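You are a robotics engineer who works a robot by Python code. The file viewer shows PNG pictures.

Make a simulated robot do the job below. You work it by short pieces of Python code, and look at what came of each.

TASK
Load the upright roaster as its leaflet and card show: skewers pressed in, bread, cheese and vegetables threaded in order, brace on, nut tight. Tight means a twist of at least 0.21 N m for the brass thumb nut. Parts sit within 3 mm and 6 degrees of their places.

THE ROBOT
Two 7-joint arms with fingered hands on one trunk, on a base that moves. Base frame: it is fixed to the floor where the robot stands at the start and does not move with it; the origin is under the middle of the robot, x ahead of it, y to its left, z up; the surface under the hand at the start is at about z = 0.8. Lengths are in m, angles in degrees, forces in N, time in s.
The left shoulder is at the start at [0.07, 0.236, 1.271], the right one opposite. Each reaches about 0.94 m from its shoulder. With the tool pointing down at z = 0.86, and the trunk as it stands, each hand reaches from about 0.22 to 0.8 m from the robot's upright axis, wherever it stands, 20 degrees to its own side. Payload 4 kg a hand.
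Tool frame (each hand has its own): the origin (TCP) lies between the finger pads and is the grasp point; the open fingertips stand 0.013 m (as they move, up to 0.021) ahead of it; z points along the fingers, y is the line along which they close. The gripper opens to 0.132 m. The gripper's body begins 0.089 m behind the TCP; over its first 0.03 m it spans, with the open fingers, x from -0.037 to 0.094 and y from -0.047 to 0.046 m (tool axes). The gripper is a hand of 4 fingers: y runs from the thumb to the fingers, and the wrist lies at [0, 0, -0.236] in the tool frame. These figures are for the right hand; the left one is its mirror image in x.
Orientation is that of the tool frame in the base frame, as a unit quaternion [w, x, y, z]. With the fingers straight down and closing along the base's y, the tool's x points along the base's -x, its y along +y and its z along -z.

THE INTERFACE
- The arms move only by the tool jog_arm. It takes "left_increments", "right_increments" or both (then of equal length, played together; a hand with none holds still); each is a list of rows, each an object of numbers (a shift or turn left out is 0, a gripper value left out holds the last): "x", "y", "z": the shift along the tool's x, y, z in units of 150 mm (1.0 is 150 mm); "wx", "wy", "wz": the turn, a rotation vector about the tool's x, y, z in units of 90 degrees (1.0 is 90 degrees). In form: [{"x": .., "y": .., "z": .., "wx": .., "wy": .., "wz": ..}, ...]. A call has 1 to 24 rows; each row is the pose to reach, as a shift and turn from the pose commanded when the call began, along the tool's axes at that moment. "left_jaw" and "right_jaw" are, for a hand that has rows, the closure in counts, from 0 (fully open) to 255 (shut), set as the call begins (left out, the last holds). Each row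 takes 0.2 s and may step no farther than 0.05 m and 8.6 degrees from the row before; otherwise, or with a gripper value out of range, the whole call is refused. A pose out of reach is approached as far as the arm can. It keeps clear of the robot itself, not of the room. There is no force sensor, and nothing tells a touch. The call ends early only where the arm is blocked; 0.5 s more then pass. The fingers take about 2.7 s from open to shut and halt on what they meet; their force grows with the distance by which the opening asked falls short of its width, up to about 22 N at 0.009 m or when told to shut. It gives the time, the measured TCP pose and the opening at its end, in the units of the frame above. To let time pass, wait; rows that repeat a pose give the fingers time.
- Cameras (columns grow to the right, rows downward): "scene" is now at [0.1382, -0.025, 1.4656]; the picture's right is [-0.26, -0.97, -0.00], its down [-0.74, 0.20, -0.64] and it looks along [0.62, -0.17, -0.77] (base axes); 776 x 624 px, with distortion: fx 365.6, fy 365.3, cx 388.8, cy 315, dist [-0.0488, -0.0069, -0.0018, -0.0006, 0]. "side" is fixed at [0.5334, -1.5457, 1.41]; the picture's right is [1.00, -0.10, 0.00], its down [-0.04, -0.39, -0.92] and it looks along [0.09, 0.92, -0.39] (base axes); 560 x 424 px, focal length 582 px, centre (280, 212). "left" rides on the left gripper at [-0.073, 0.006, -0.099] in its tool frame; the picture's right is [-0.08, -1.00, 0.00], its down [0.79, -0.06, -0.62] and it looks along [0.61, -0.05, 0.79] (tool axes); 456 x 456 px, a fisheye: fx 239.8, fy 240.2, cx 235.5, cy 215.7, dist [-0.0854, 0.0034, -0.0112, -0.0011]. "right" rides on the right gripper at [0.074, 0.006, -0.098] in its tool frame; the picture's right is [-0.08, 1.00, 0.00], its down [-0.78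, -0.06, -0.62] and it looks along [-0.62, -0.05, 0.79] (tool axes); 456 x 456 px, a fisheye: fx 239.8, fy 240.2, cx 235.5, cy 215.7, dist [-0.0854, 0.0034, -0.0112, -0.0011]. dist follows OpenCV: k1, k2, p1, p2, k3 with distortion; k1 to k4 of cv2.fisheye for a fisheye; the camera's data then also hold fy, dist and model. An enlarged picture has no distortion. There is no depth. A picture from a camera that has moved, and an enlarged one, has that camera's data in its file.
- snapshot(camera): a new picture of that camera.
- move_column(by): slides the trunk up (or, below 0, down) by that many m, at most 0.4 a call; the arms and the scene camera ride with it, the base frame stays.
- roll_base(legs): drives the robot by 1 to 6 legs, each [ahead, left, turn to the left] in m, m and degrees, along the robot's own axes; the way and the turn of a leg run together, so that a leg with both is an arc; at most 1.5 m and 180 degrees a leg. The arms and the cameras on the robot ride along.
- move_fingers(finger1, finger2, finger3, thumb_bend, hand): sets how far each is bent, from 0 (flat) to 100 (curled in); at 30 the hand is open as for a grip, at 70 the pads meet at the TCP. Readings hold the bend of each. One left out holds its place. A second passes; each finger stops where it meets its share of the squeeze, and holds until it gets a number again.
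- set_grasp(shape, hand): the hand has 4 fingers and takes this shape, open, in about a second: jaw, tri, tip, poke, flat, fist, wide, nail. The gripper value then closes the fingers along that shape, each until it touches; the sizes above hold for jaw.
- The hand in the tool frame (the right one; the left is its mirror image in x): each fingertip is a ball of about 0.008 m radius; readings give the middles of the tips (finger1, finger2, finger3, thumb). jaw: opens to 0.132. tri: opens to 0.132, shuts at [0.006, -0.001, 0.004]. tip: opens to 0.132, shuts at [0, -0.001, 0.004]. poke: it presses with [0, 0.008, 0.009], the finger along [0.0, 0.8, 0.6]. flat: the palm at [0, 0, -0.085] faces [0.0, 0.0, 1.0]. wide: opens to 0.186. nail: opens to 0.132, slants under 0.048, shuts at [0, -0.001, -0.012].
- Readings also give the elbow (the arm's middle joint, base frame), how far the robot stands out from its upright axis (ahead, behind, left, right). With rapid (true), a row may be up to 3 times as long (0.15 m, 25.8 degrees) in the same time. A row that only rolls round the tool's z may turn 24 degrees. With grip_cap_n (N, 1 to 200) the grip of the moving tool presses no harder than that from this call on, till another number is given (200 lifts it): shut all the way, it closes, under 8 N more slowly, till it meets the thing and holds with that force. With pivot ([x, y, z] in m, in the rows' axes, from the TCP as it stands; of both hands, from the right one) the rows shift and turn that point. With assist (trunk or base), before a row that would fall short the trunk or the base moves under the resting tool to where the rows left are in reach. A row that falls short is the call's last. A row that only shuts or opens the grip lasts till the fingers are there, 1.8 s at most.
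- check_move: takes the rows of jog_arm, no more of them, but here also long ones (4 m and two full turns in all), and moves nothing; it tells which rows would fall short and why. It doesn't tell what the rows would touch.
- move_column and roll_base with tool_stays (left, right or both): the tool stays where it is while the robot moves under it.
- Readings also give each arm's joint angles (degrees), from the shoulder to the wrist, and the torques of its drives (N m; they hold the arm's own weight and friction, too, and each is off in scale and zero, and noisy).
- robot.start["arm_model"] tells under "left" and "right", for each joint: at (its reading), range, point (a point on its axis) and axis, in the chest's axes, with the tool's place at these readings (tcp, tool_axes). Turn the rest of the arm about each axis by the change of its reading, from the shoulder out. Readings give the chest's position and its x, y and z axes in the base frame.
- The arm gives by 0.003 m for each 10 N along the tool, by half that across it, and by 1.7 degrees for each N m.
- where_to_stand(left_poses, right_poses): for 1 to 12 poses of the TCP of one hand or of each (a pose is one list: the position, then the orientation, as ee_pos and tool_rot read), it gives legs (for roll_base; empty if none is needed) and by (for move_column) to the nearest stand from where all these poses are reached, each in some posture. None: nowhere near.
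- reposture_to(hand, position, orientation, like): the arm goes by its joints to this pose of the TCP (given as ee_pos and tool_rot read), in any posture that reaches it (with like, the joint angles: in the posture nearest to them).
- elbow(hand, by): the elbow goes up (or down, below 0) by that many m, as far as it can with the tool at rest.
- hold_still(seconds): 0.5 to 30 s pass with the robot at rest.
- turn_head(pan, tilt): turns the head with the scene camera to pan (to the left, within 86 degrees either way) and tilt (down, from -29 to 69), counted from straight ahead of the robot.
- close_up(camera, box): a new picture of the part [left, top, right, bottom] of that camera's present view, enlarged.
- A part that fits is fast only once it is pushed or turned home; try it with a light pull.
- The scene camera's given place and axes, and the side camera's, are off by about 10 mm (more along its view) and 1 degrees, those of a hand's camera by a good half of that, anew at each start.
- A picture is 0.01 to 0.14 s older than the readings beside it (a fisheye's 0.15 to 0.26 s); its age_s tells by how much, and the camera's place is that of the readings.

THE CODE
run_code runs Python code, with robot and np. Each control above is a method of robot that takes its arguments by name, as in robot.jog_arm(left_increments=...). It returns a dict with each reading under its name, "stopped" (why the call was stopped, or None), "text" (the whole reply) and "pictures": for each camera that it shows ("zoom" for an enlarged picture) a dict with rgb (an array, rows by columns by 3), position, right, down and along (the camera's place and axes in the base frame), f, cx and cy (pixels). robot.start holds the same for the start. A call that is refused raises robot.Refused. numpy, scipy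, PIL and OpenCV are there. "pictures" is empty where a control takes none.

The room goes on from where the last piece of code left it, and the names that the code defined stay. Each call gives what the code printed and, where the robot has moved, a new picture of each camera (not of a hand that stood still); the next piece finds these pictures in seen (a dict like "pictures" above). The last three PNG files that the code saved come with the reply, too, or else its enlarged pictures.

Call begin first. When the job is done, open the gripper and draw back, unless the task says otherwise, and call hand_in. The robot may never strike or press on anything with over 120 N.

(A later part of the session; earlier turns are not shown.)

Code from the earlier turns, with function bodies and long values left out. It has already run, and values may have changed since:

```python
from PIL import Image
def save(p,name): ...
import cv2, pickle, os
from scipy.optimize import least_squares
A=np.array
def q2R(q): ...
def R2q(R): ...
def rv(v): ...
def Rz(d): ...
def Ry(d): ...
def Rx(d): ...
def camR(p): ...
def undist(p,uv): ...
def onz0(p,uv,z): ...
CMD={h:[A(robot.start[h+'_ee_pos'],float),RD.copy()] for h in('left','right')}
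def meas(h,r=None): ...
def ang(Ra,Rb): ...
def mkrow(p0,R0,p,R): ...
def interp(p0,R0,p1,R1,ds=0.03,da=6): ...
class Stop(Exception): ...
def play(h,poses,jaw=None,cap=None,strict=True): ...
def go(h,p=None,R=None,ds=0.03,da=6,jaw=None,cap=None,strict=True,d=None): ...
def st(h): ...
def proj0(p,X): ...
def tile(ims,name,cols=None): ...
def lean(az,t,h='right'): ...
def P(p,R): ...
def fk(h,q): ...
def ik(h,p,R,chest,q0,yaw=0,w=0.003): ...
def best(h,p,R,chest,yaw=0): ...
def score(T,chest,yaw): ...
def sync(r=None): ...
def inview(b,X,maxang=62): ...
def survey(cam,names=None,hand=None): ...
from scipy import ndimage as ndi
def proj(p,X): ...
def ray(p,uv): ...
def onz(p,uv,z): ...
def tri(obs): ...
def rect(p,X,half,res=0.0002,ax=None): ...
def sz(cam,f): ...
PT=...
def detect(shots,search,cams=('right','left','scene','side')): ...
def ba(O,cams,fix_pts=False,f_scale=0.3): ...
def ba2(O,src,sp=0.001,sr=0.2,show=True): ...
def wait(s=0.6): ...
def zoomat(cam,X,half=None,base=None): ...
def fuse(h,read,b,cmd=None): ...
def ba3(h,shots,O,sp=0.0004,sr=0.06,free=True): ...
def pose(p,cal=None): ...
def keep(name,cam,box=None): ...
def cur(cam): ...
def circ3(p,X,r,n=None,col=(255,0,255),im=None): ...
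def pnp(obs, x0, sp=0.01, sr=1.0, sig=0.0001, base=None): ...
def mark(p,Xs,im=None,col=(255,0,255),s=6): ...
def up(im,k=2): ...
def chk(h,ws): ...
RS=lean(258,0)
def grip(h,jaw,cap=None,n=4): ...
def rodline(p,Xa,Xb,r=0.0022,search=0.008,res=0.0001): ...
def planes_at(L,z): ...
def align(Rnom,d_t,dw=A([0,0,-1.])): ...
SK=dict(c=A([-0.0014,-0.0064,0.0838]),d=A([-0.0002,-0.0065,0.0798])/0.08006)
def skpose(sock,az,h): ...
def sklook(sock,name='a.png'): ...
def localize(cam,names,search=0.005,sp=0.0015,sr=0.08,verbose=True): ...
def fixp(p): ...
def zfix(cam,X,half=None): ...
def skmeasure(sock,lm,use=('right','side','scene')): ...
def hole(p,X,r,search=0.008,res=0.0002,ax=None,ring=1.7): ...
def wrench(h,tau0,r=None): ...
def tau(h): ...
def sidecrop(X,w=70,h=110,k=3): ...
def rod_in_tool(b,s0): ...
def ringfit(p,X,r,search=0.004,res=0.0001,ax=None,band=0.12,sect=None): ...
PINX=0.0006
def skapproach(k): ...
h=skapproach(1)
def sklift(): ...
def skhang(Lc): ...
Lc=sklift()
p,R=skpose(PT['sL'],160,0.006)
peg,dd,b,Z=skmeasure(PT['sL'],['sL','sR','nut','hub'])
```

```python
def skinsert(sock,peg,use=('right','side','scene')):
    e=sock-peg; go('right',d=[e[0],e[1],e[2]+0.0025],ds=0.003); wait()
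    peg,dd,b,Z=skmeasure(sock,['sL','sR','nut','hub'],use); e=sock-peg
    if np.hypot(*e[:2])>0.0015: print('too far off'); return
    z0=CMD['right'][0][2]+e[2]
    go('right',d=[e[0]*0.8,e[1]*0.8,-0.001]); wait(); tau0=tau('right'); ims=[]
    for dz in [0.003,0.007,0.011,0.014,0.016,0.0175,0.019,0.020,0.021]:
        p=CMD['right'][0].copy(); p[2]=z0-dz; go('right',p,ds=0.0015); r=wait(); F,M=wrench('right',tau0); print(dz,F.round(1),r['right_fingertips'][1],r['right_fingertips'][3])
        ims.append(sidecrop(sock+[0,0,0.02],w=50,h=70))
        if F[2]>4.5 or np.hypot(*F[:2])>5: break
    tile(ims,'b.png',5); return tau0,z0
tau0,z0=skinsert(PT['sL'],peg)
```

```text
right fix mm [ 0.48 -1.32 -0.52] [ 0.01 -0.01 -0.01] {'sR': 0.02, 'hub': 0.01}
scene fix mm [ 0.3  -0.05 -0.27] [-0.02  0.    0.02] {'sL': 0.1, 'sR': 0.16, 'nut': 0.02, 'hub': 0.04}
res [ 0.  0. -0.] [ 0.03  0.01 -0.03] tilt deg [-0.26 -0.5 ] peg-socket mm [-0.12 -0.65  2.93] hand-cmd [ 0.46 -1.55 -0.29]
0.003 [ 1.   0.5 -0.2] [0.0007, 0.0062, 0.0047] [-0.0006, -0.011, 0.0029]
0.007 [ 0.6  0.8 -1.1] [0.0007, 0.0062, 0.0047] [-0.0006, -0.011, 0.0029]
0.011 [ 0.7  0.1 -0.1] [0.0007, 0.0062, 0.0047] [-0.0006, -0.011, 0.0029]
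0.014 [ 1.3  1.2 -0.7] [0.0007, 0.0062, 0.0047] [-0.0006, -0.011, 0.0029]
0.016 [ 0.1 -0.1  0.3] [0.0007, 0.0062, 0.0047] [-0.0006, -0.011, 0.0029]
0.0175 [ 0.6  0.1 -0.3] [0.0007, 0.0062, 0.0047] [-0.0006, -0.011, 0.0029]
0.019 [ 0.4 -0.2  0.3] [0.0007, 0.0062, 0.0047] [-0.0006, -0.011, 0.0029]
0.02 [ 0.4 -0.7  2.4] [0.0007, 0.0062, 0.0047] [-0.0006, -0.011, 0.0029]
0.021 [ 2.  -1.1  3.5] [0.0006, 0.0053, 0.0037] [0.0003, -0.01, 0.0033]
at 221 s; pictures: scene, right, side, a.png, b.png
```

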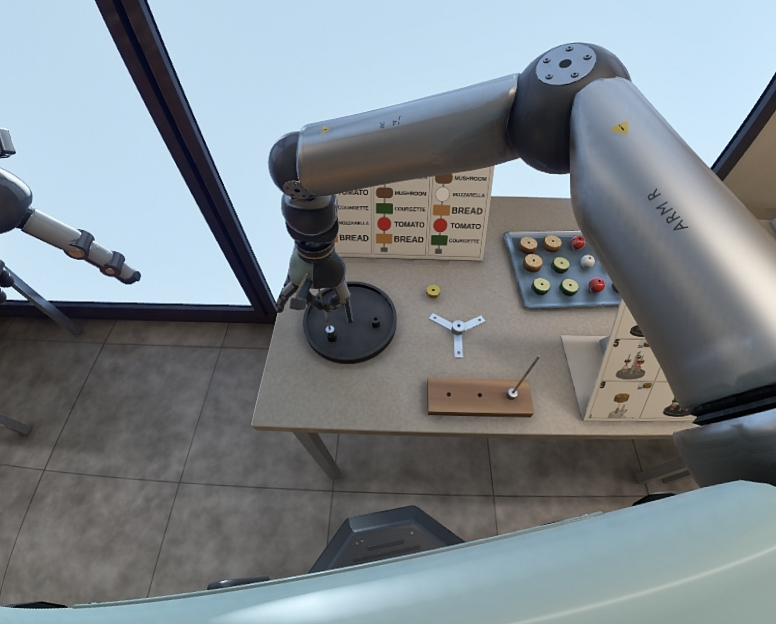

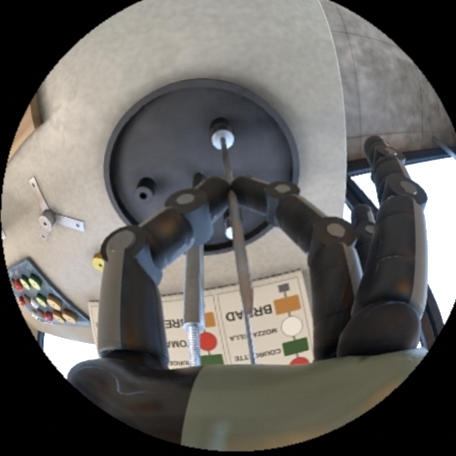

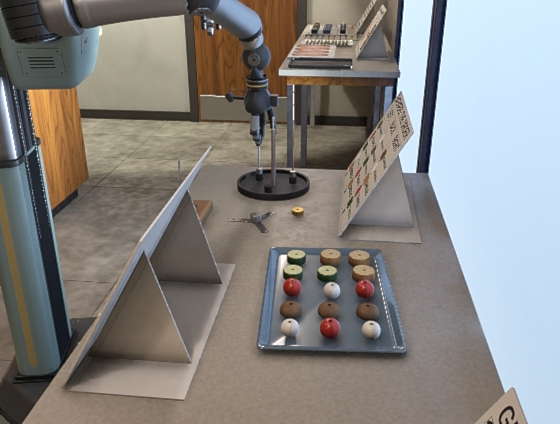

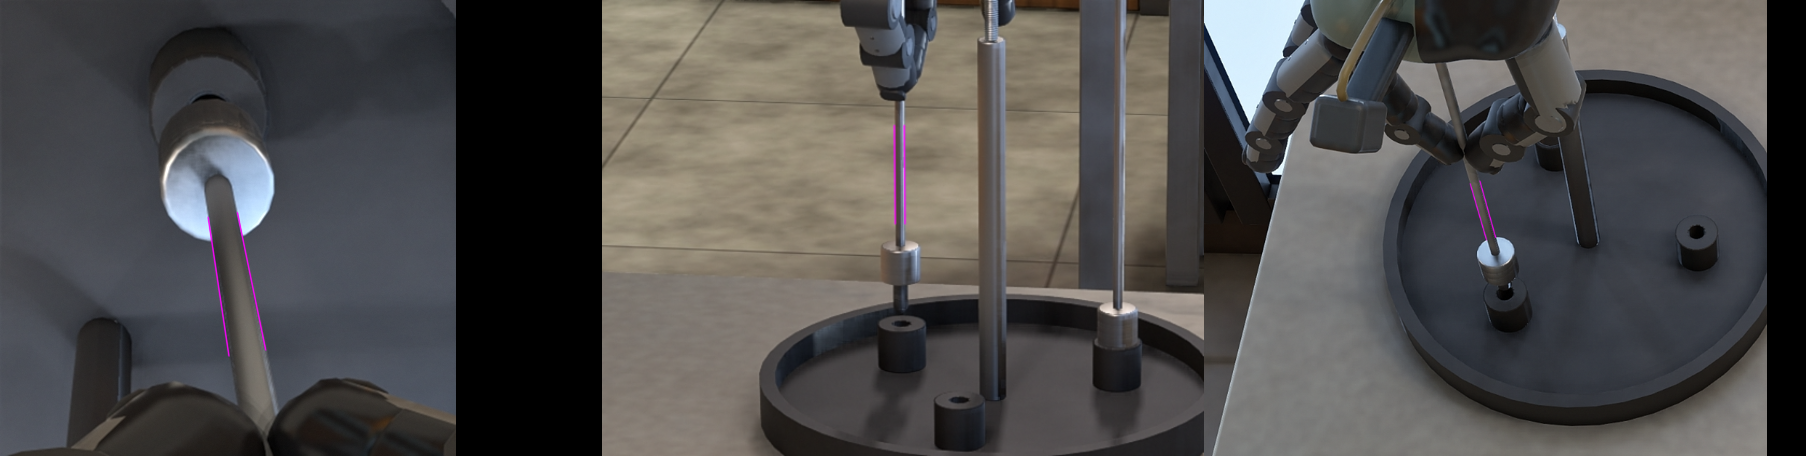

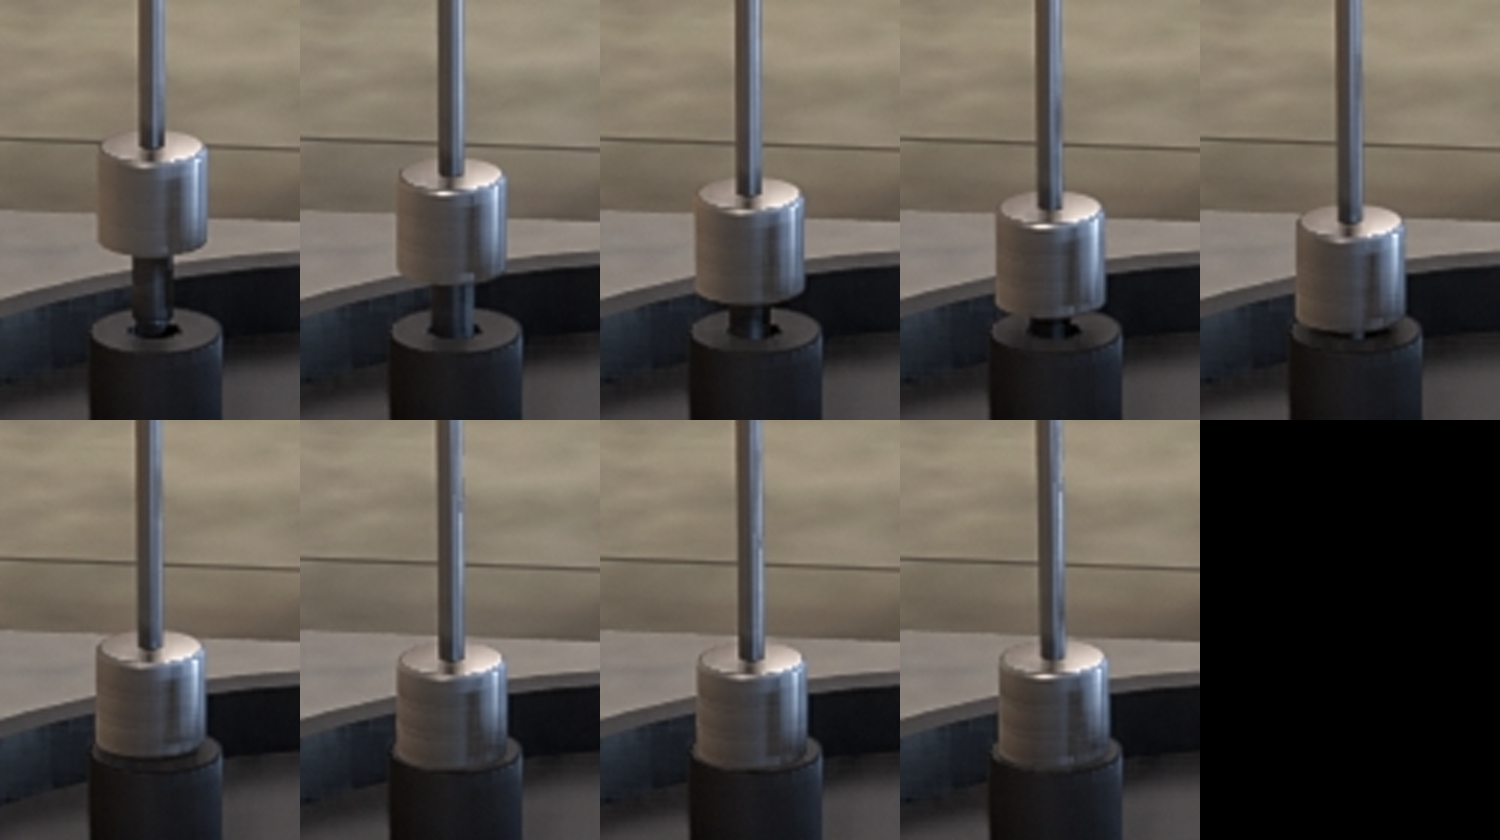

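```python
ims=[sidecrop(PT['sL']+[0,0,0.01],w=35,h=45,k=5)]
for i in range(4):
    go('right',d=[0,0,-0.0008]); r=wait(); F,M=wrench('right',tau0); print(F.round(1),r['right_fingertips'][1],r['right_fingertips'][3],r['right_finger_gap'])
    ims.append(sidecrop(PT['sL']+[0,0,0.01],w=35,h=45,k=5))
    if F[2]>8 or np.hypot(*F[:2])>5: break
ims.append(sidecrop(PT['sB']+[0,0,0.01],w=35,h=45,k=5))
tile(ims,'b.png',3)
```

```text
[ 0.7 -1.9  4.7] [0.0006, 0.0053, 0.0037] [0.0003, -0.01, 0.0033] 0.0006
[ 1.9 -1.5  3.5] [0.0006, 0.0053, 0.0037] [0.0003, -0.01, 0.0033] 0.0006
[ 1.7 -2.   6.1] [0.0006, 0.0053, 0.0037] [0.0003, -0.01, 0.0033] 0.001
[ 1.2 -2.3  7.5] [0.0006, 0.0053, 0.0037] [0.0003, -0.01, 0.0033] 0.0009
at 225 s; pictures: scene, side, b.png
```

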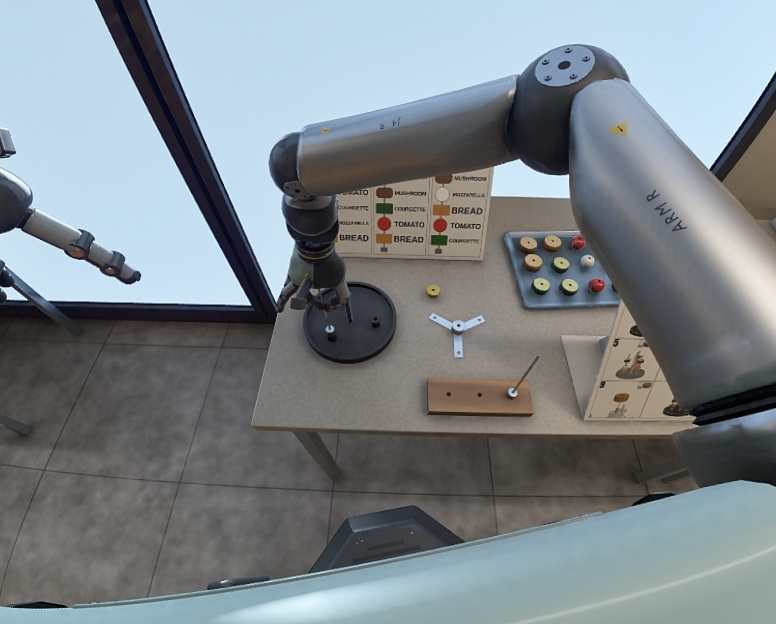

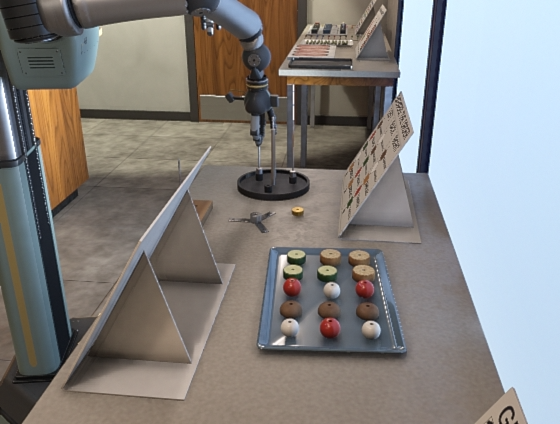

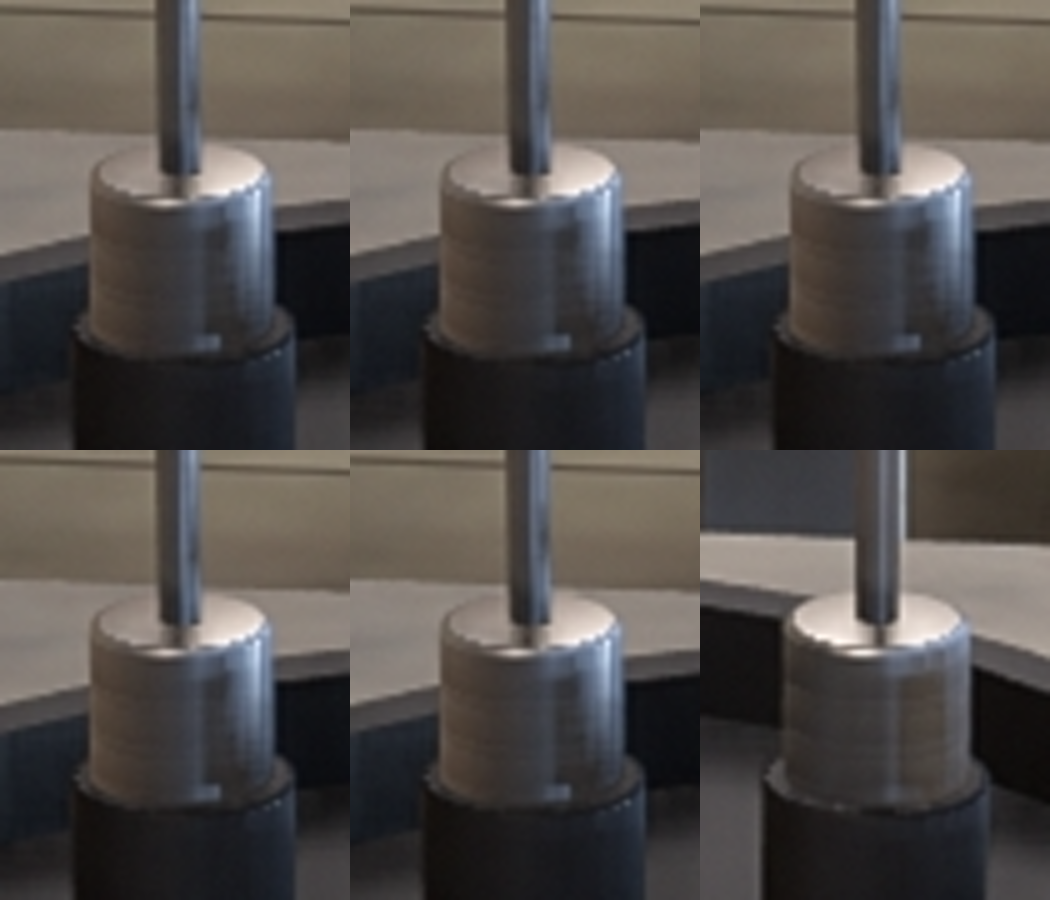

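```python
def pulltest(sock,tau0,first=0.004):
    ims=[]; go('right',d=[0,0,first],ds=0.002)
    for i in range(7):
        go('right',d=[0,0,0.001]); r=wait(); F,M=wrench('right',tau0); print(F.round(1),r['right_fingertips'][1],r['right_fingertips'][3],r['right_finger_gap'])
        ims.append(sidecrop(sock+[0,0,0.01],w=35,h=45,k=4))
        if F[2]<-3.5 or np.hypot(*F[:2])>6: break
    tile(ims,'b.png',4)
pulltest(PT['sL'],tau0)
```

```text
[ 0.6 -2.9  0.6] [0.0006, 0.0053, 0.0037] [0.0003, -0.01, 0.0033] 0.0009
[-0.4 -2.1 -1.3] [0.0006, 0.0053, 0.0037] [0.0003, -0.01, 0.0033] 0.0009
[ 1.3 -3.2 -2.5] [0.0006, 0.0053, 0.0037] [0.0003, -0.01, 0.0033] 0.0004
[ 0.5 -1.6 -3.6] [0.001, 0.0048, 0.0051] [0.0003, -0.01, 0.0033] 0.0003
at 230 s; pictures: scene, side, b.png
```

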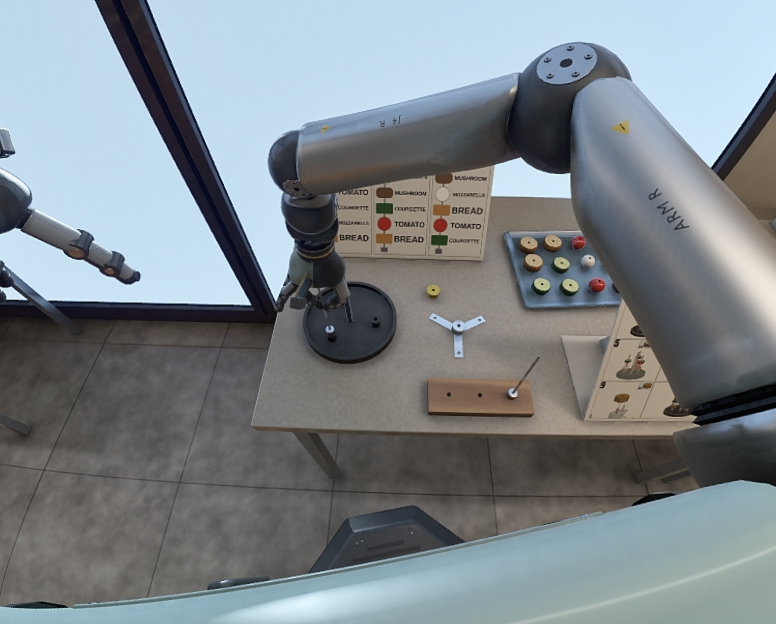

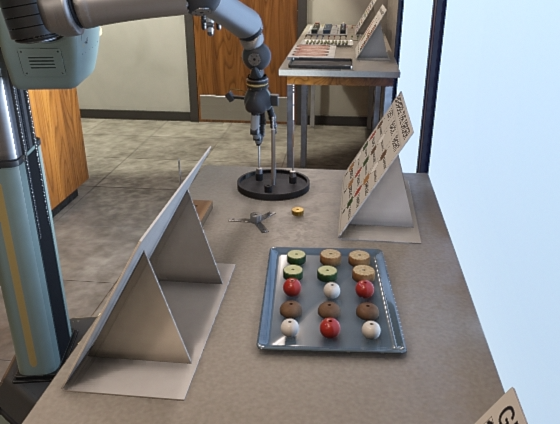

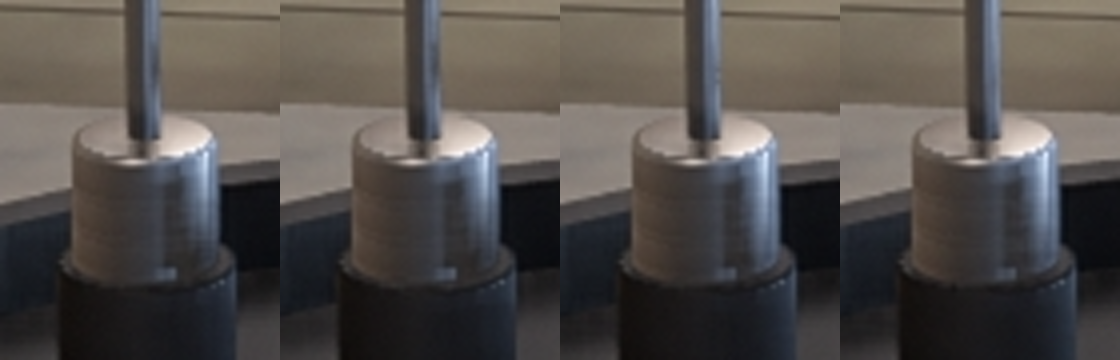

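```python
go('right',d=[0,0,-0.003],ds=0.0015); grip('right',205,n=4)
go('right',[CMD['right'][0][0],CMD['right'][0][1],1.05],ds=0.012)
t=PT['tip2']; c=chk('right',[([0.56,-0.12,1.06],lean(210,0)),([t[0],t[1],1.05],RS),([t[0],t[1],0.92],RS)]); print(c)
if c.startswith('every'):
    PINX=0.0005
    h=skapproach(2); st('right'); Image.fromarray(up(h['vis'])).save('a.png')
```

```text
gap 0.027 tips [[0.0231, 0.1032, -0.0115], [-0.0002, 0.0214, 0.0049], [-0.0226, 0.101, -0.0108], [-0.0004, -0.0234, 0.003]] [1.0, 62.0, 2.0, 61.0]
every row is in reach
collar [ 0.4184 -0.2685  0.8399] 0.008738472622745647 0.09912174620869649
rod at pinch level [ 1.   -1.15  4.  ] 0.008705671845500597 0.09407053990411783
rod at pinch level [ 0.07 -0.09  4.  ] 0.008714889185487091 0.09523818531969397
rod at pinch level [ 0.08 -0.14  4.  ] 0.008700709951483152 0.09146277059588996
right t 247.8 meas [ 0.4186 -0.268   0.9251] err mm [0.2 0.1 0.1] deg [0.09 0.07 0.07] gap 0.027 q [109.3, 61.3, -127.4, 134.4, -68.9, -7.4, -9.4] elb [0.3094, -0.509, 1.3431] tau [12.38, -4.07, 3.97, 1.53, -0.46, 0.08, 0.32]
at 248 s; pictures: scene, right, side, a.png
```

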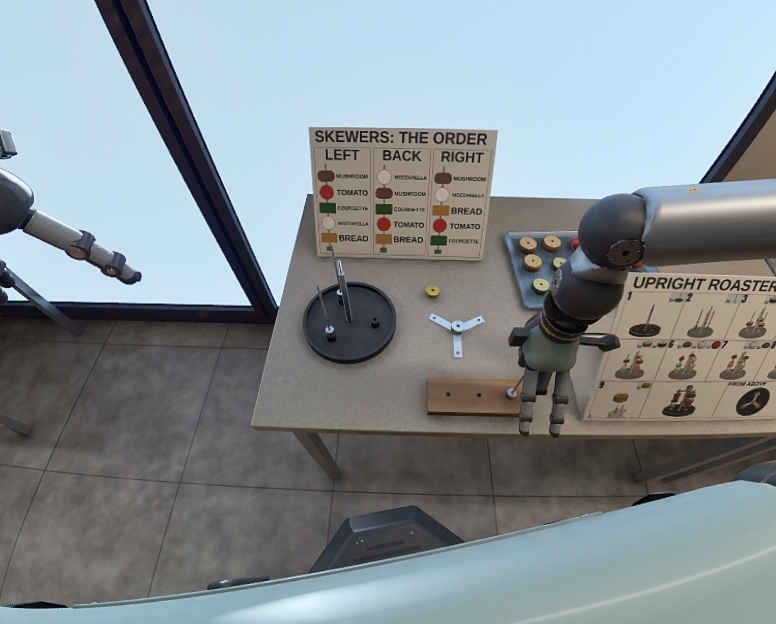

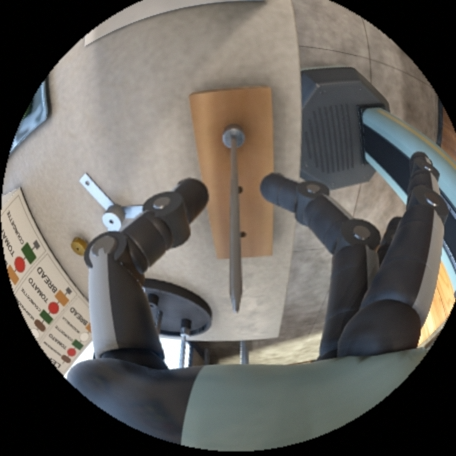

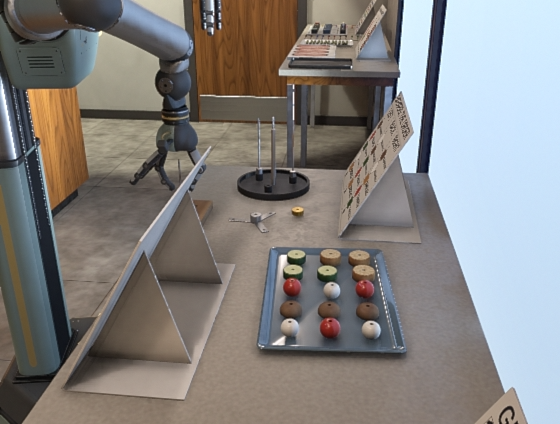

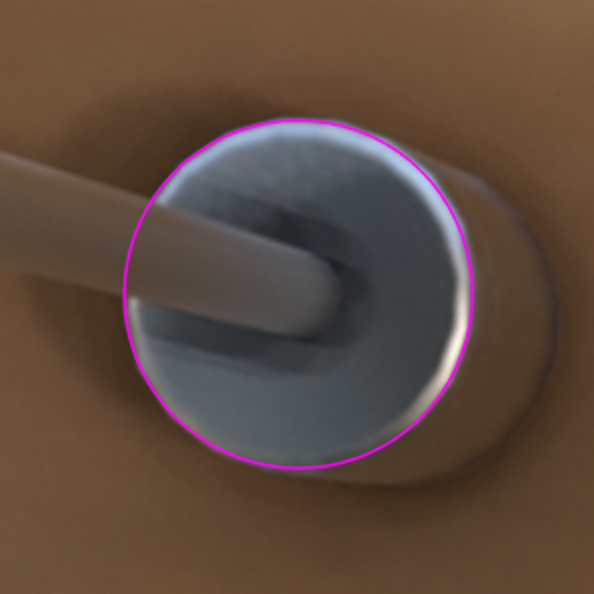

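```python
Lc=sklift(); skhang(Lc)
if abs(SK['d'][1])<0.17 and abs(SK['d'][0])<0.08:
    p,R=skpose(PT['sR'],245,0.006); print(p)
    go('right',[p[0]-0.01,p[1]-0.04,1.05],R,ds=0.02,da=4); go('right',[p[0],p[1],1.05],ds=0.02); go('right',p+[0,0,0.02],ds=0.012); go('right',p,ds=0.005); wait()
    peg,dd,b,Z=skmeasure(PT['sR'],['sR','nut','hub'])
    Image.fromarray(sidecrop(PT['sR']+[0,0,0.02])).save('b.png')
```

```text
gap 0.0002 tips [[0.0228, 0.0796, 0.0033], [0.0002, 0.0059, 0.0052], [-0.0234, 0.0793, 0.0026], [-0.0002, -0.0098, 0.0037]] [25.0, 71.0, 25.0, 69.0]
F [-0.4 -0.1  0.2]
right fix mm [ 0.85 -0.4  -0.66] [-0.06 -0.    0.29] {'sR': 0.08, 'hub': 0.08}
scene fix mm [ 0.25 -0.12 -0.2 ] [-0. -0.  0.] {'sR': 0.01, 'hub': 0.01}
ring [-0.0011 -0.0072  0.0853] 0.008432359625932346 line [-0.0007 -0.0072  0.0852] [-0.0017 -0.0739  0.9973] [ 0.1  -0.1  -0.07] [ 0.02 -0.02 -0.01] at pinch [-0.5152 -1.2218  4.2225]
[ 0.6363 -0.0383  0.9541]
right fix mm [-0.09 -0.59  0.18] [-0.01  0.   -0.  ] {'nut': 0.0}
scene fix mm [ 0.16 -0.12 -0.04] [-0.01  0.    0.01] {'nut': 0.01, 'hub': 0.01}
res [ 0.72 -0.69 -0.22] [ 0.69 -0.66 -0.21] tilt deg [ 1.11 -0.16] peg-socket mm [2.67 2.55 5.78] hand-cmd [-0.43 -0.84 -0.23]
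at 267 s; pictures: scene, right, side, a.png, b.png
```

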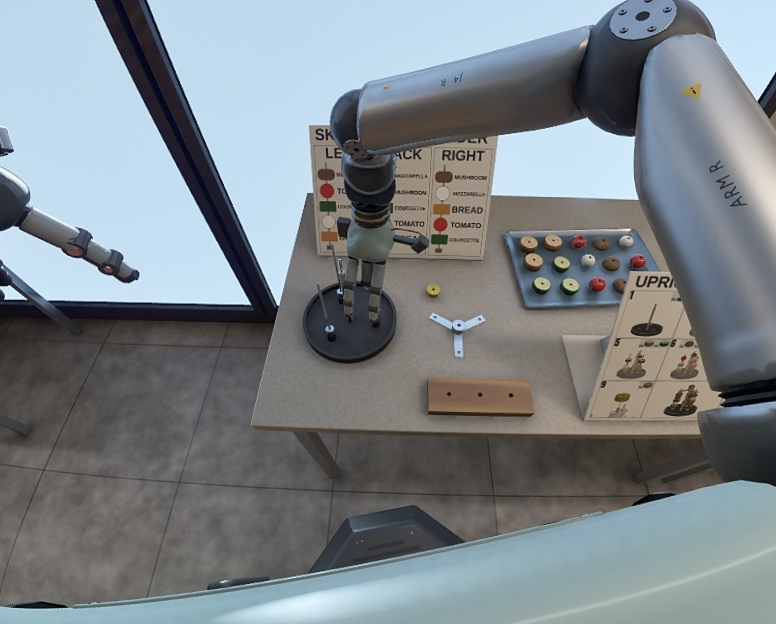

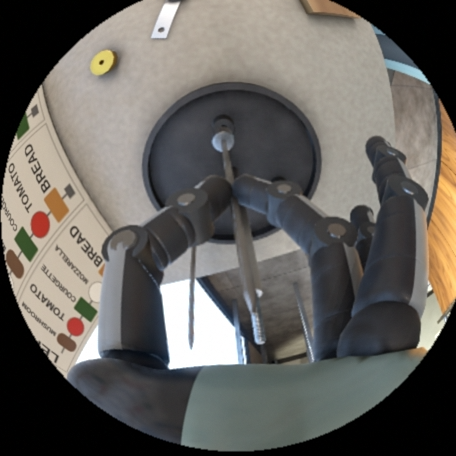

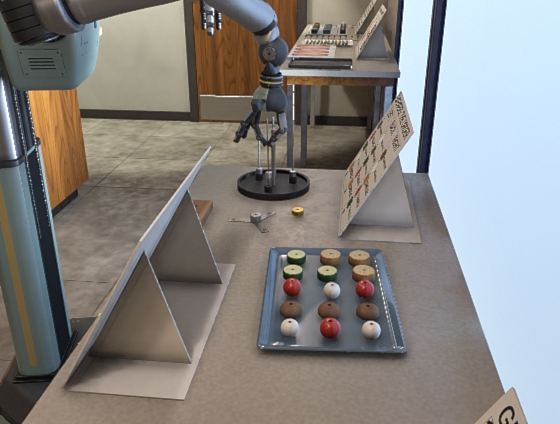

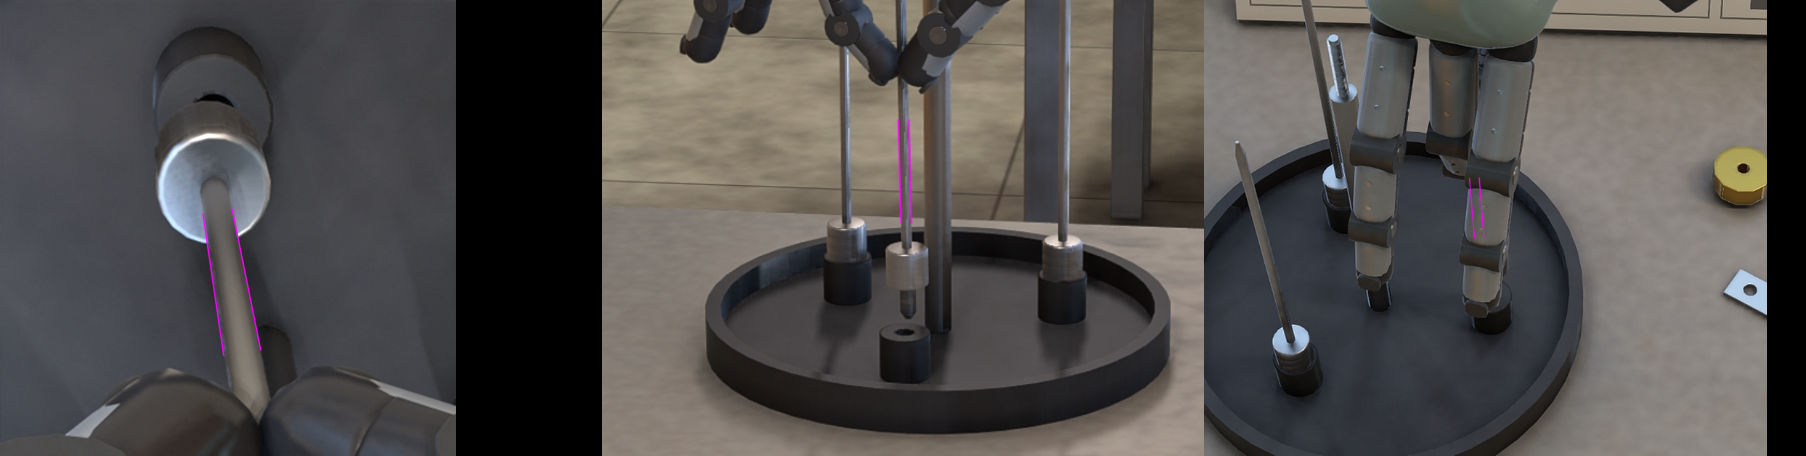

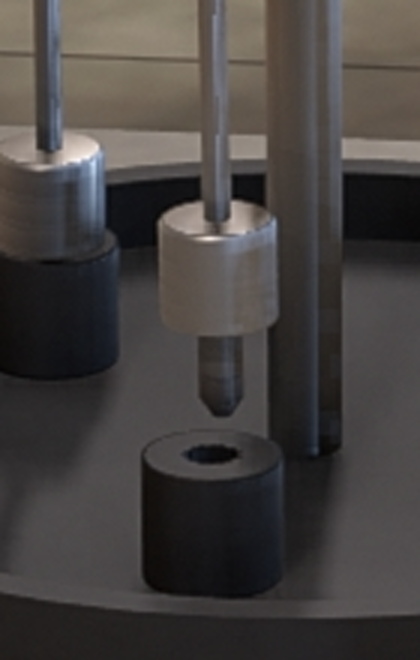

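```python
def skmeasure2(sock):
    b=localize('right',['nut','hub']); cur('side')
    pc=b['tp']+b['tR']@SK['c']; d=b['tR']@SK['d']; z=zfix('right',pc+d*0.008,38); zs=zoomat('side',pc-d*0.01)
    hc=ringfit(z,pc+d*0.0005,0.0088,search=0.004,band=0.05)
    v=(z['o']-sock)[:2]; a0=np.arctan2(-v[0],-v[1])
    hs=ringfit(z,sock,0.011,search=0.003,band=0.08,sect=lambda an:np.cos(an-a0)>-0.1)
    L=[rodline(z,pc-d*0.058,pc-d*0.012,search=0.004),rodline(zs,pc-d*0.058,pc-d*0.012,search=0.004)]
    # axis: ring centre + both rod planes
    n=A([l['n'] for l in L]); pin=b['tp']+b['tR']@(SK['c']-SK['d']*0.081)
    top=pin-n[0]*(n[0]@(pin-L[0]['o'])); dd=(hc['X']-top)/np.linalg.norm(hc['X']-top); peg=hc['X']+dd*0.0315
    print('collar r',hc['r'],hc['rms'],'socket',((hs['X']-sock)*1000).round(2),hs['r'],hs['rms'],'tilt',np.degrees(dd[:2]).round(2),'peg-sock',((peg-sock)*1000).round(2),'side-plane miss',(n[1]@(peg-L[1]['o'])*1000).round(2),n[1].round(2))
    tile([hc['vis'],hs['vis']],'a.png'); return peg,dd,b,None
peg,dd,b,_=skmeasure2(PT['sR'])
```

```text
right fix mm [-0.09 -0.59  0.18] [-0.01  0.   -0.  ] {'nut': 0.0}
collar r 0.008802390256234378 0.09854108463929877 socket [ 0.31 -0.05  0.  ] 0.010492856612483557 0.10907465169369672 tilt [1.23 0.34] peg-sock [ 2.18 -0.25  5.78] side-plane miss -0.34 [-1.    0.07 -0.02]
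at 267 s; pictures: a.png
```

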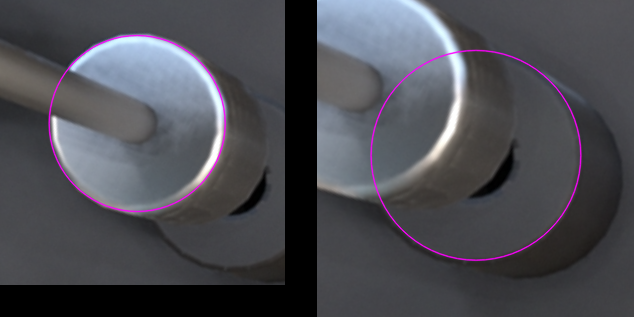

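```python
def fixtilt(peg,dd):
    ax=np.cross(dd,[0,0,-1.]); W=rv(ax); p0,R0=CMD['right']; return peg+W@(p0-peg),W@R0
p,R=fixtilt(peg,dd); go('right',p+A([-0.0018,0.0002,-0.003]),R,ds=0.003); wait()
SK['d']=b['tR'].T@dd; SK['c']=b['tR'].T@(peg-dd*0.032-b['tp'])
peg,dd,b,_=skmeasure2(PT['sR']); Image.fromarray(sidecrop(PT['sR']+[0,0,0.02])).save('b.png')
```

```text
right fix mm [-0.69 -0.62 -0.03] [-0.01  0.01 -0.01] {'nut': 0.0}
collar r 0.008772516757726664 0.10829583362147446 socket [-0.14 -0.11  0.  ] 0.010309510223359634 0.11600593972918817 tilt [ 0.14 -0.34] peg-sock [ 0.07 -0.84  2.77] side-plane miss 0.42 [-1.    0.07 -0.  ]
at 268 s; pictures: scene, right, side, a.png, b.png
```

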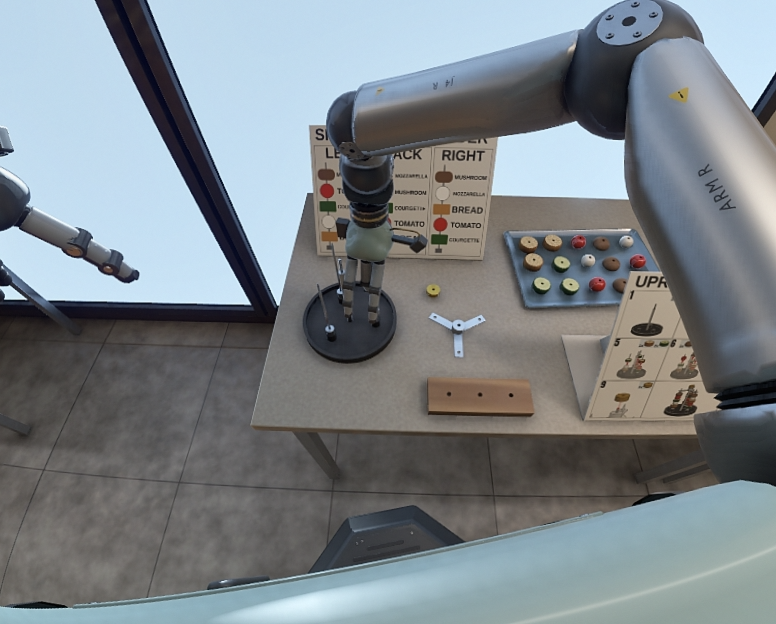

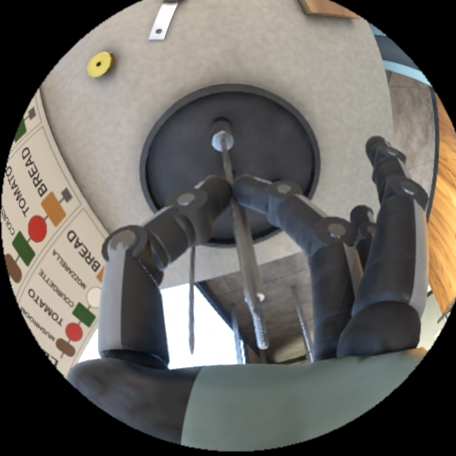

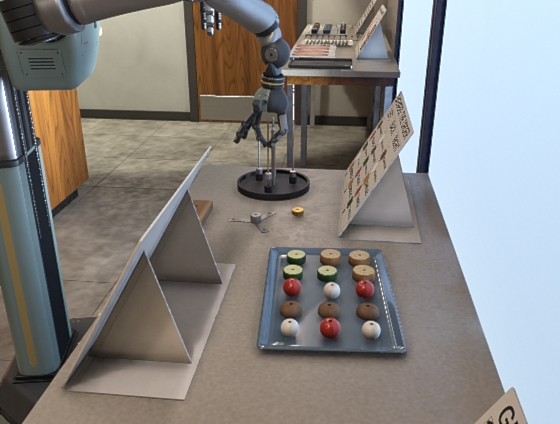

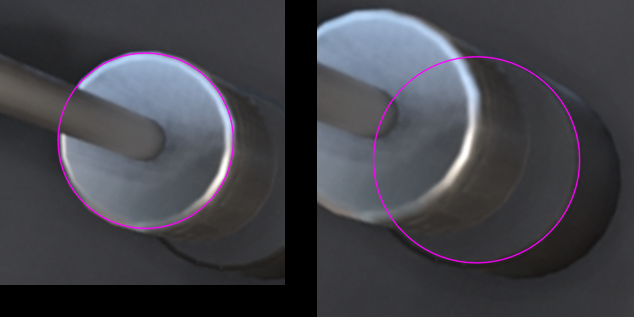

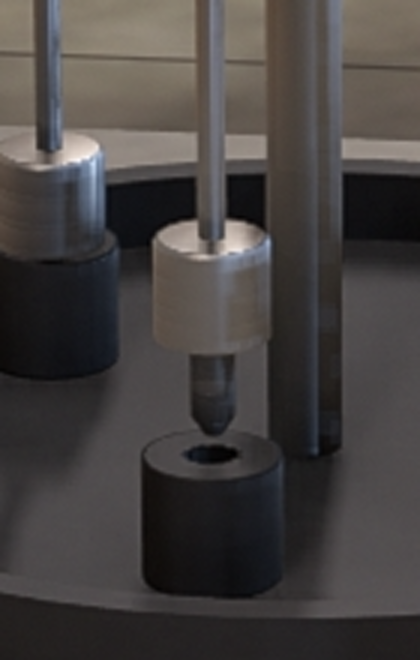

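```python
sock=PT['sR']; z0=CMD['right'][0][2]-0.0028
go('right',d=[0,0.0005,-0.001]); wait(); tau0=tau('right'); ims=[]
for dz in [0.003,0.007,0.011,0.014,0.016,0.0175,0.0185,0.0195,0.0205,0.0215,0.0225]:
    p=CMD['right'][0].copy(); p[2]=z0-dz; go('right',p,ds=0.0015); r=wait(); F,M=wrench('right',tau0); print(dz,F.round(1),r['right_fingertips'][1],r['right_fingertips'][3])
    ims.append(sidecrop(sock+[0,0,0.02],w=50,h=70))
    if F[2]>5.5 or np.hypot(*F[:2])>5: break
tile(ims,'b.png',6)
```

```text
0.003 [-0.1  0.1  0.2] [0.0002, 0.0059, 0.0052] [-0.0002, -0.0098, 0.0037]
0.007 [ 0.3 -0.3  0.4] [0.0002, 0.0059, 0.0052] [-0.0002, -0.0098, 0.0037]
0.011 [ 0.2 -0.4 -0.1] [0.0002, 0.0059, 0.0052] [-0.0002, -0.0098, 0.0037]
0.014 [-0.4 -0.3  0.3] [0.0002, 0.0059, 0.0052] [-0.0002, -0.0098, 0.0037]
0.016 [ 0.2 -0.5  0.3] [0.0002, 0.0059, 0.0052] [-0.0002, -0.0098, 0.0037]
0.0175 [-0.5 -0.3  0.4] [0.0002, 0.0059, 0.0052] [-0.0002, -0.0098, 0.0037]
0.0185 [ 0.3 -0.5  0.5] [0.0002, 0.0059, 0.0052] [-0.0002, -0.0098, 0.0037]
0.0195 [ 0.7 -2.3  4.3] [0.0, 0.005, 0.0046] [-0.0007, -0.009, 0.0031]
0.0205 [-1.6 -3.   5.9] [0.0, 0.005, 0.0046] [-0.0007, -0.009, 0.0031]
at 281 s; pictures: scene, right, side, b.png
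```

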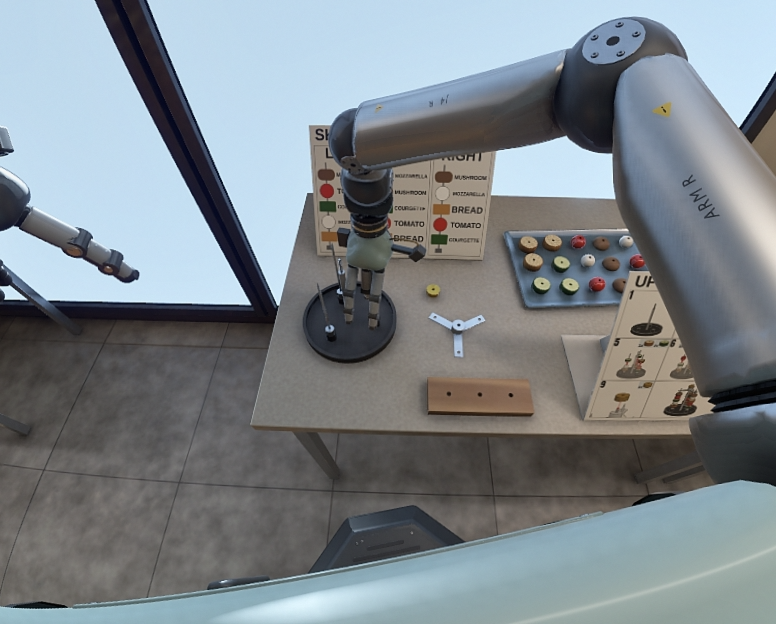

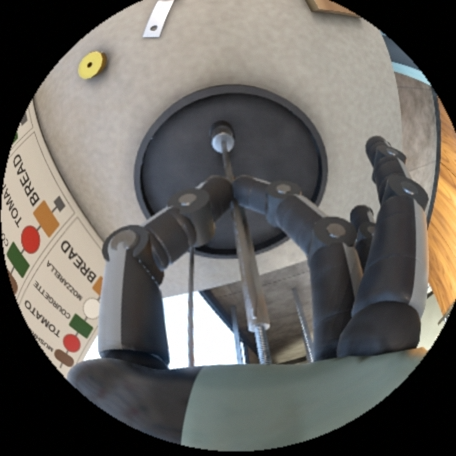

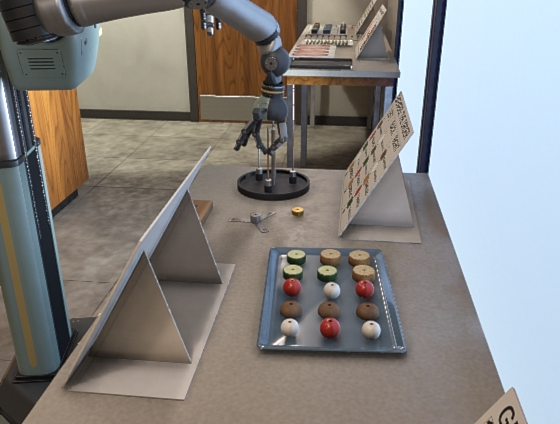

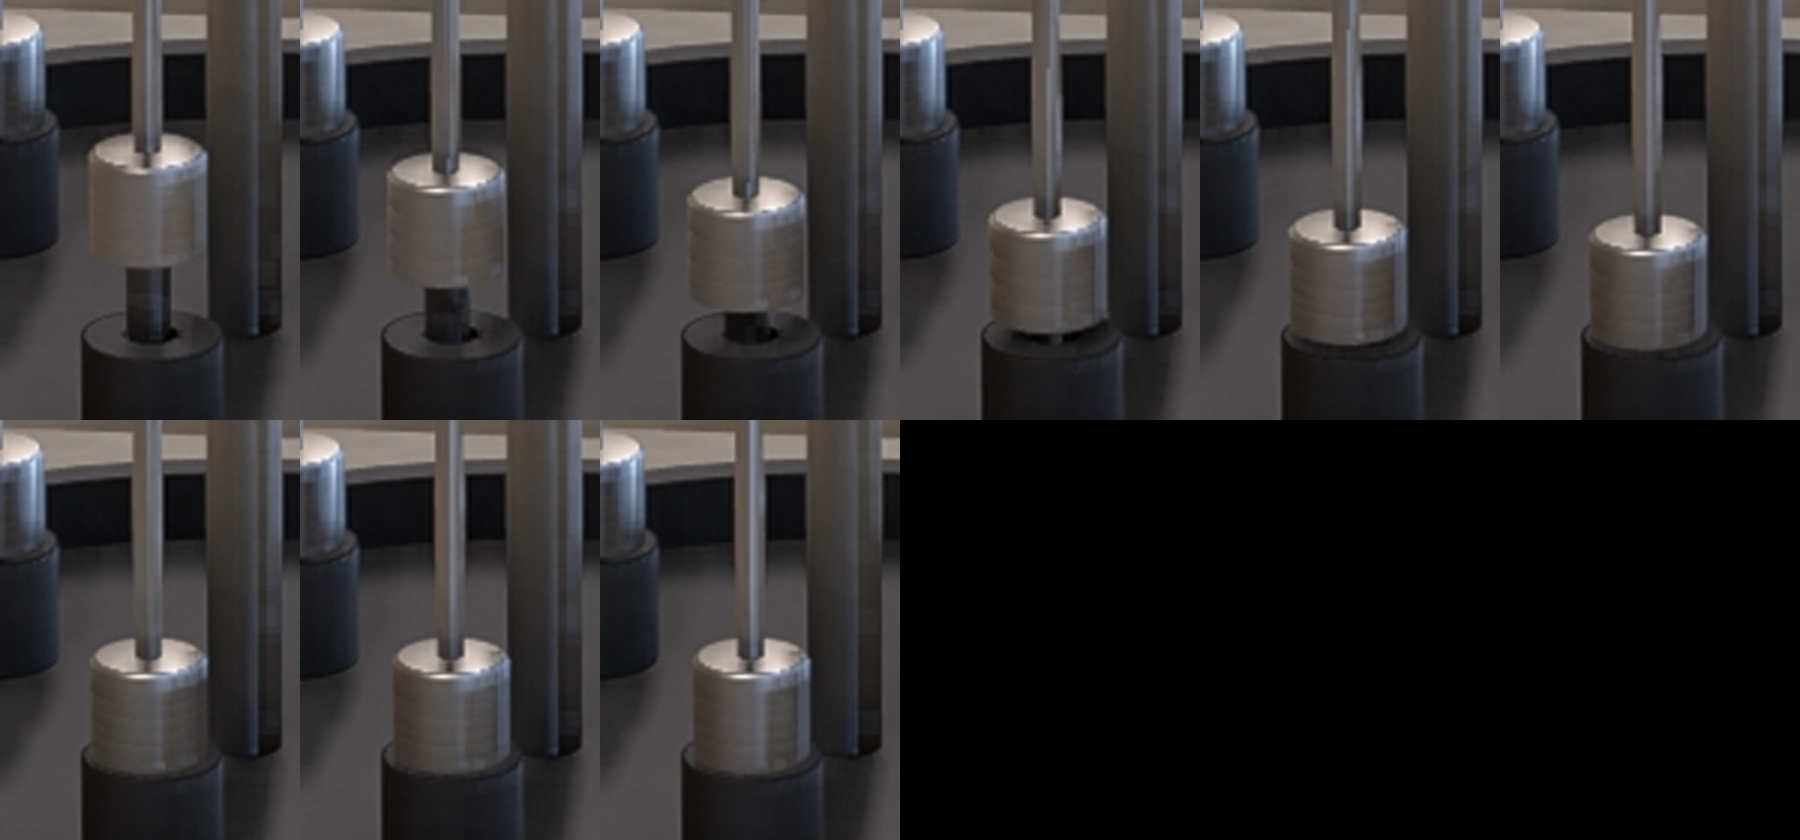

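```python
pulltest(PT['sR'],tau0,first=0.002)
```

```text
[-1.1 -3.7  1.2] [-0.0003, 0.005, 0.0052] [-0.0007, -0.009, 0.0031] 0.0002
[ -5.7 -10.1   4.4] [-0.0001, 0.0024, 0.0034] [0.0004, -0.0068, 0.0023] 0.0002
at 284 s; pictures: scene, right, side, b.png
```

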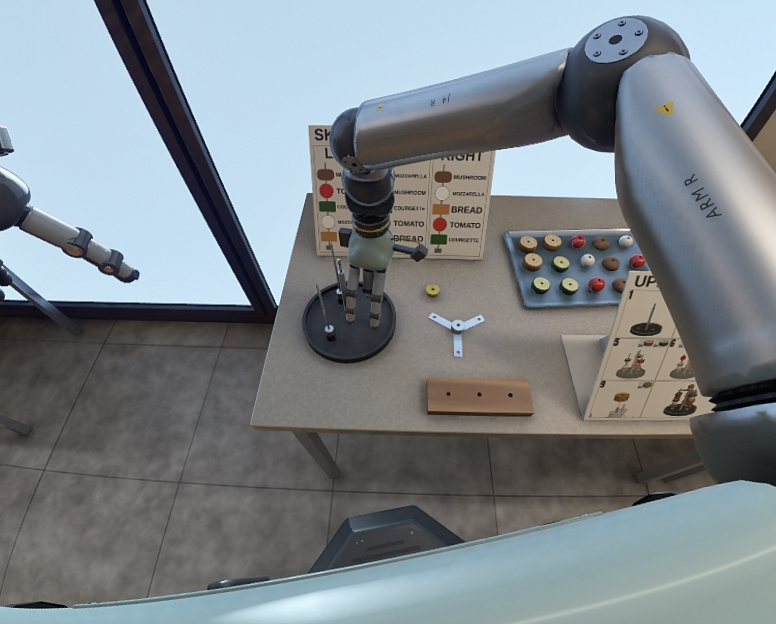

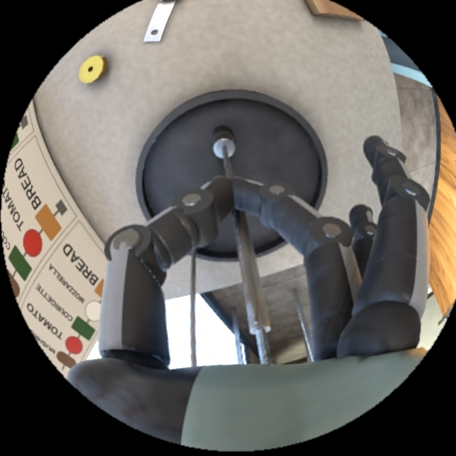

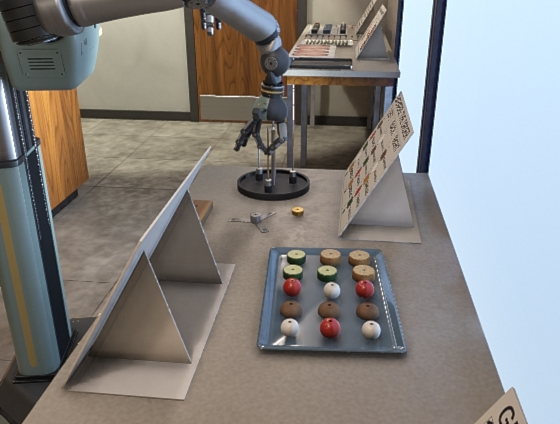

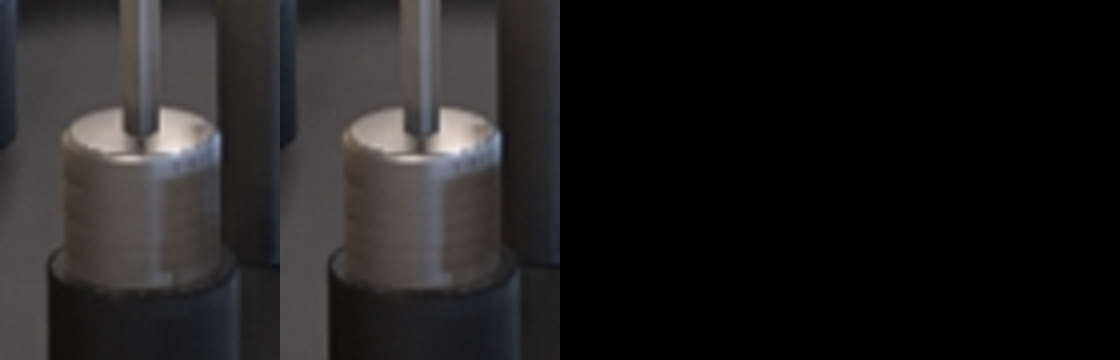

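```python
grip('right',220,n=4); s0=PT['sR']
for it in range(2):
    b=localize('right',['nut','hub']); off=rod_in_tool(b,s0); e=off-b['tR']@[0.0006,0,0]
    if np.linalg.norm(e)<0.0003: break
    go('right',d=e); wait()
tau0=tau('right'); grip('right',255,n=5); print(wrench('right',tau0)[0].round(1))
pulltest(s0,tau0,first=0.0005)
```

```text
gap 0.0199 tips [[0.0228, 0.1013, -0.0118], [-0.0002, 0.0188, 0.0045], [-0.0226, 0.1017, -0.0113], [-0.0004, -0.0188, 0.0027]] [2.0, 64.0, 1.0, 64.0]
right fix mm [-0.04 -0.38  0.14] [-0. -0. -0.] {'nut': 0.0}
rod - pinch, tool mm [ 0.34 -0.87 -0.07]
right fix mm [-0.34 -0.08 -0.1 ] [-0.  0. -0.] {'nut': 0.0}
rod - pinch, tool mm [ 0.69 -0.19 -0.  ]
gap 0.0014 tips [[0.0233, 0.0797, 0.0032], [0.0, 0.0071, 0.0046], [-0.0227, 0.0808, 0.0032], [-0.0004, -0.0096, 0.0029]] [26.0, 71.0, 25.0, 69.0]
[ 2.  -0.7 -3.2]
[ 2.3 -0.8 -4.5] [0.0, 0.0071, 0.0046] [-0.0004, -0.0096, 0.0029] 0.0014
at 292 s; pictures: scene, right, side, b.png
```

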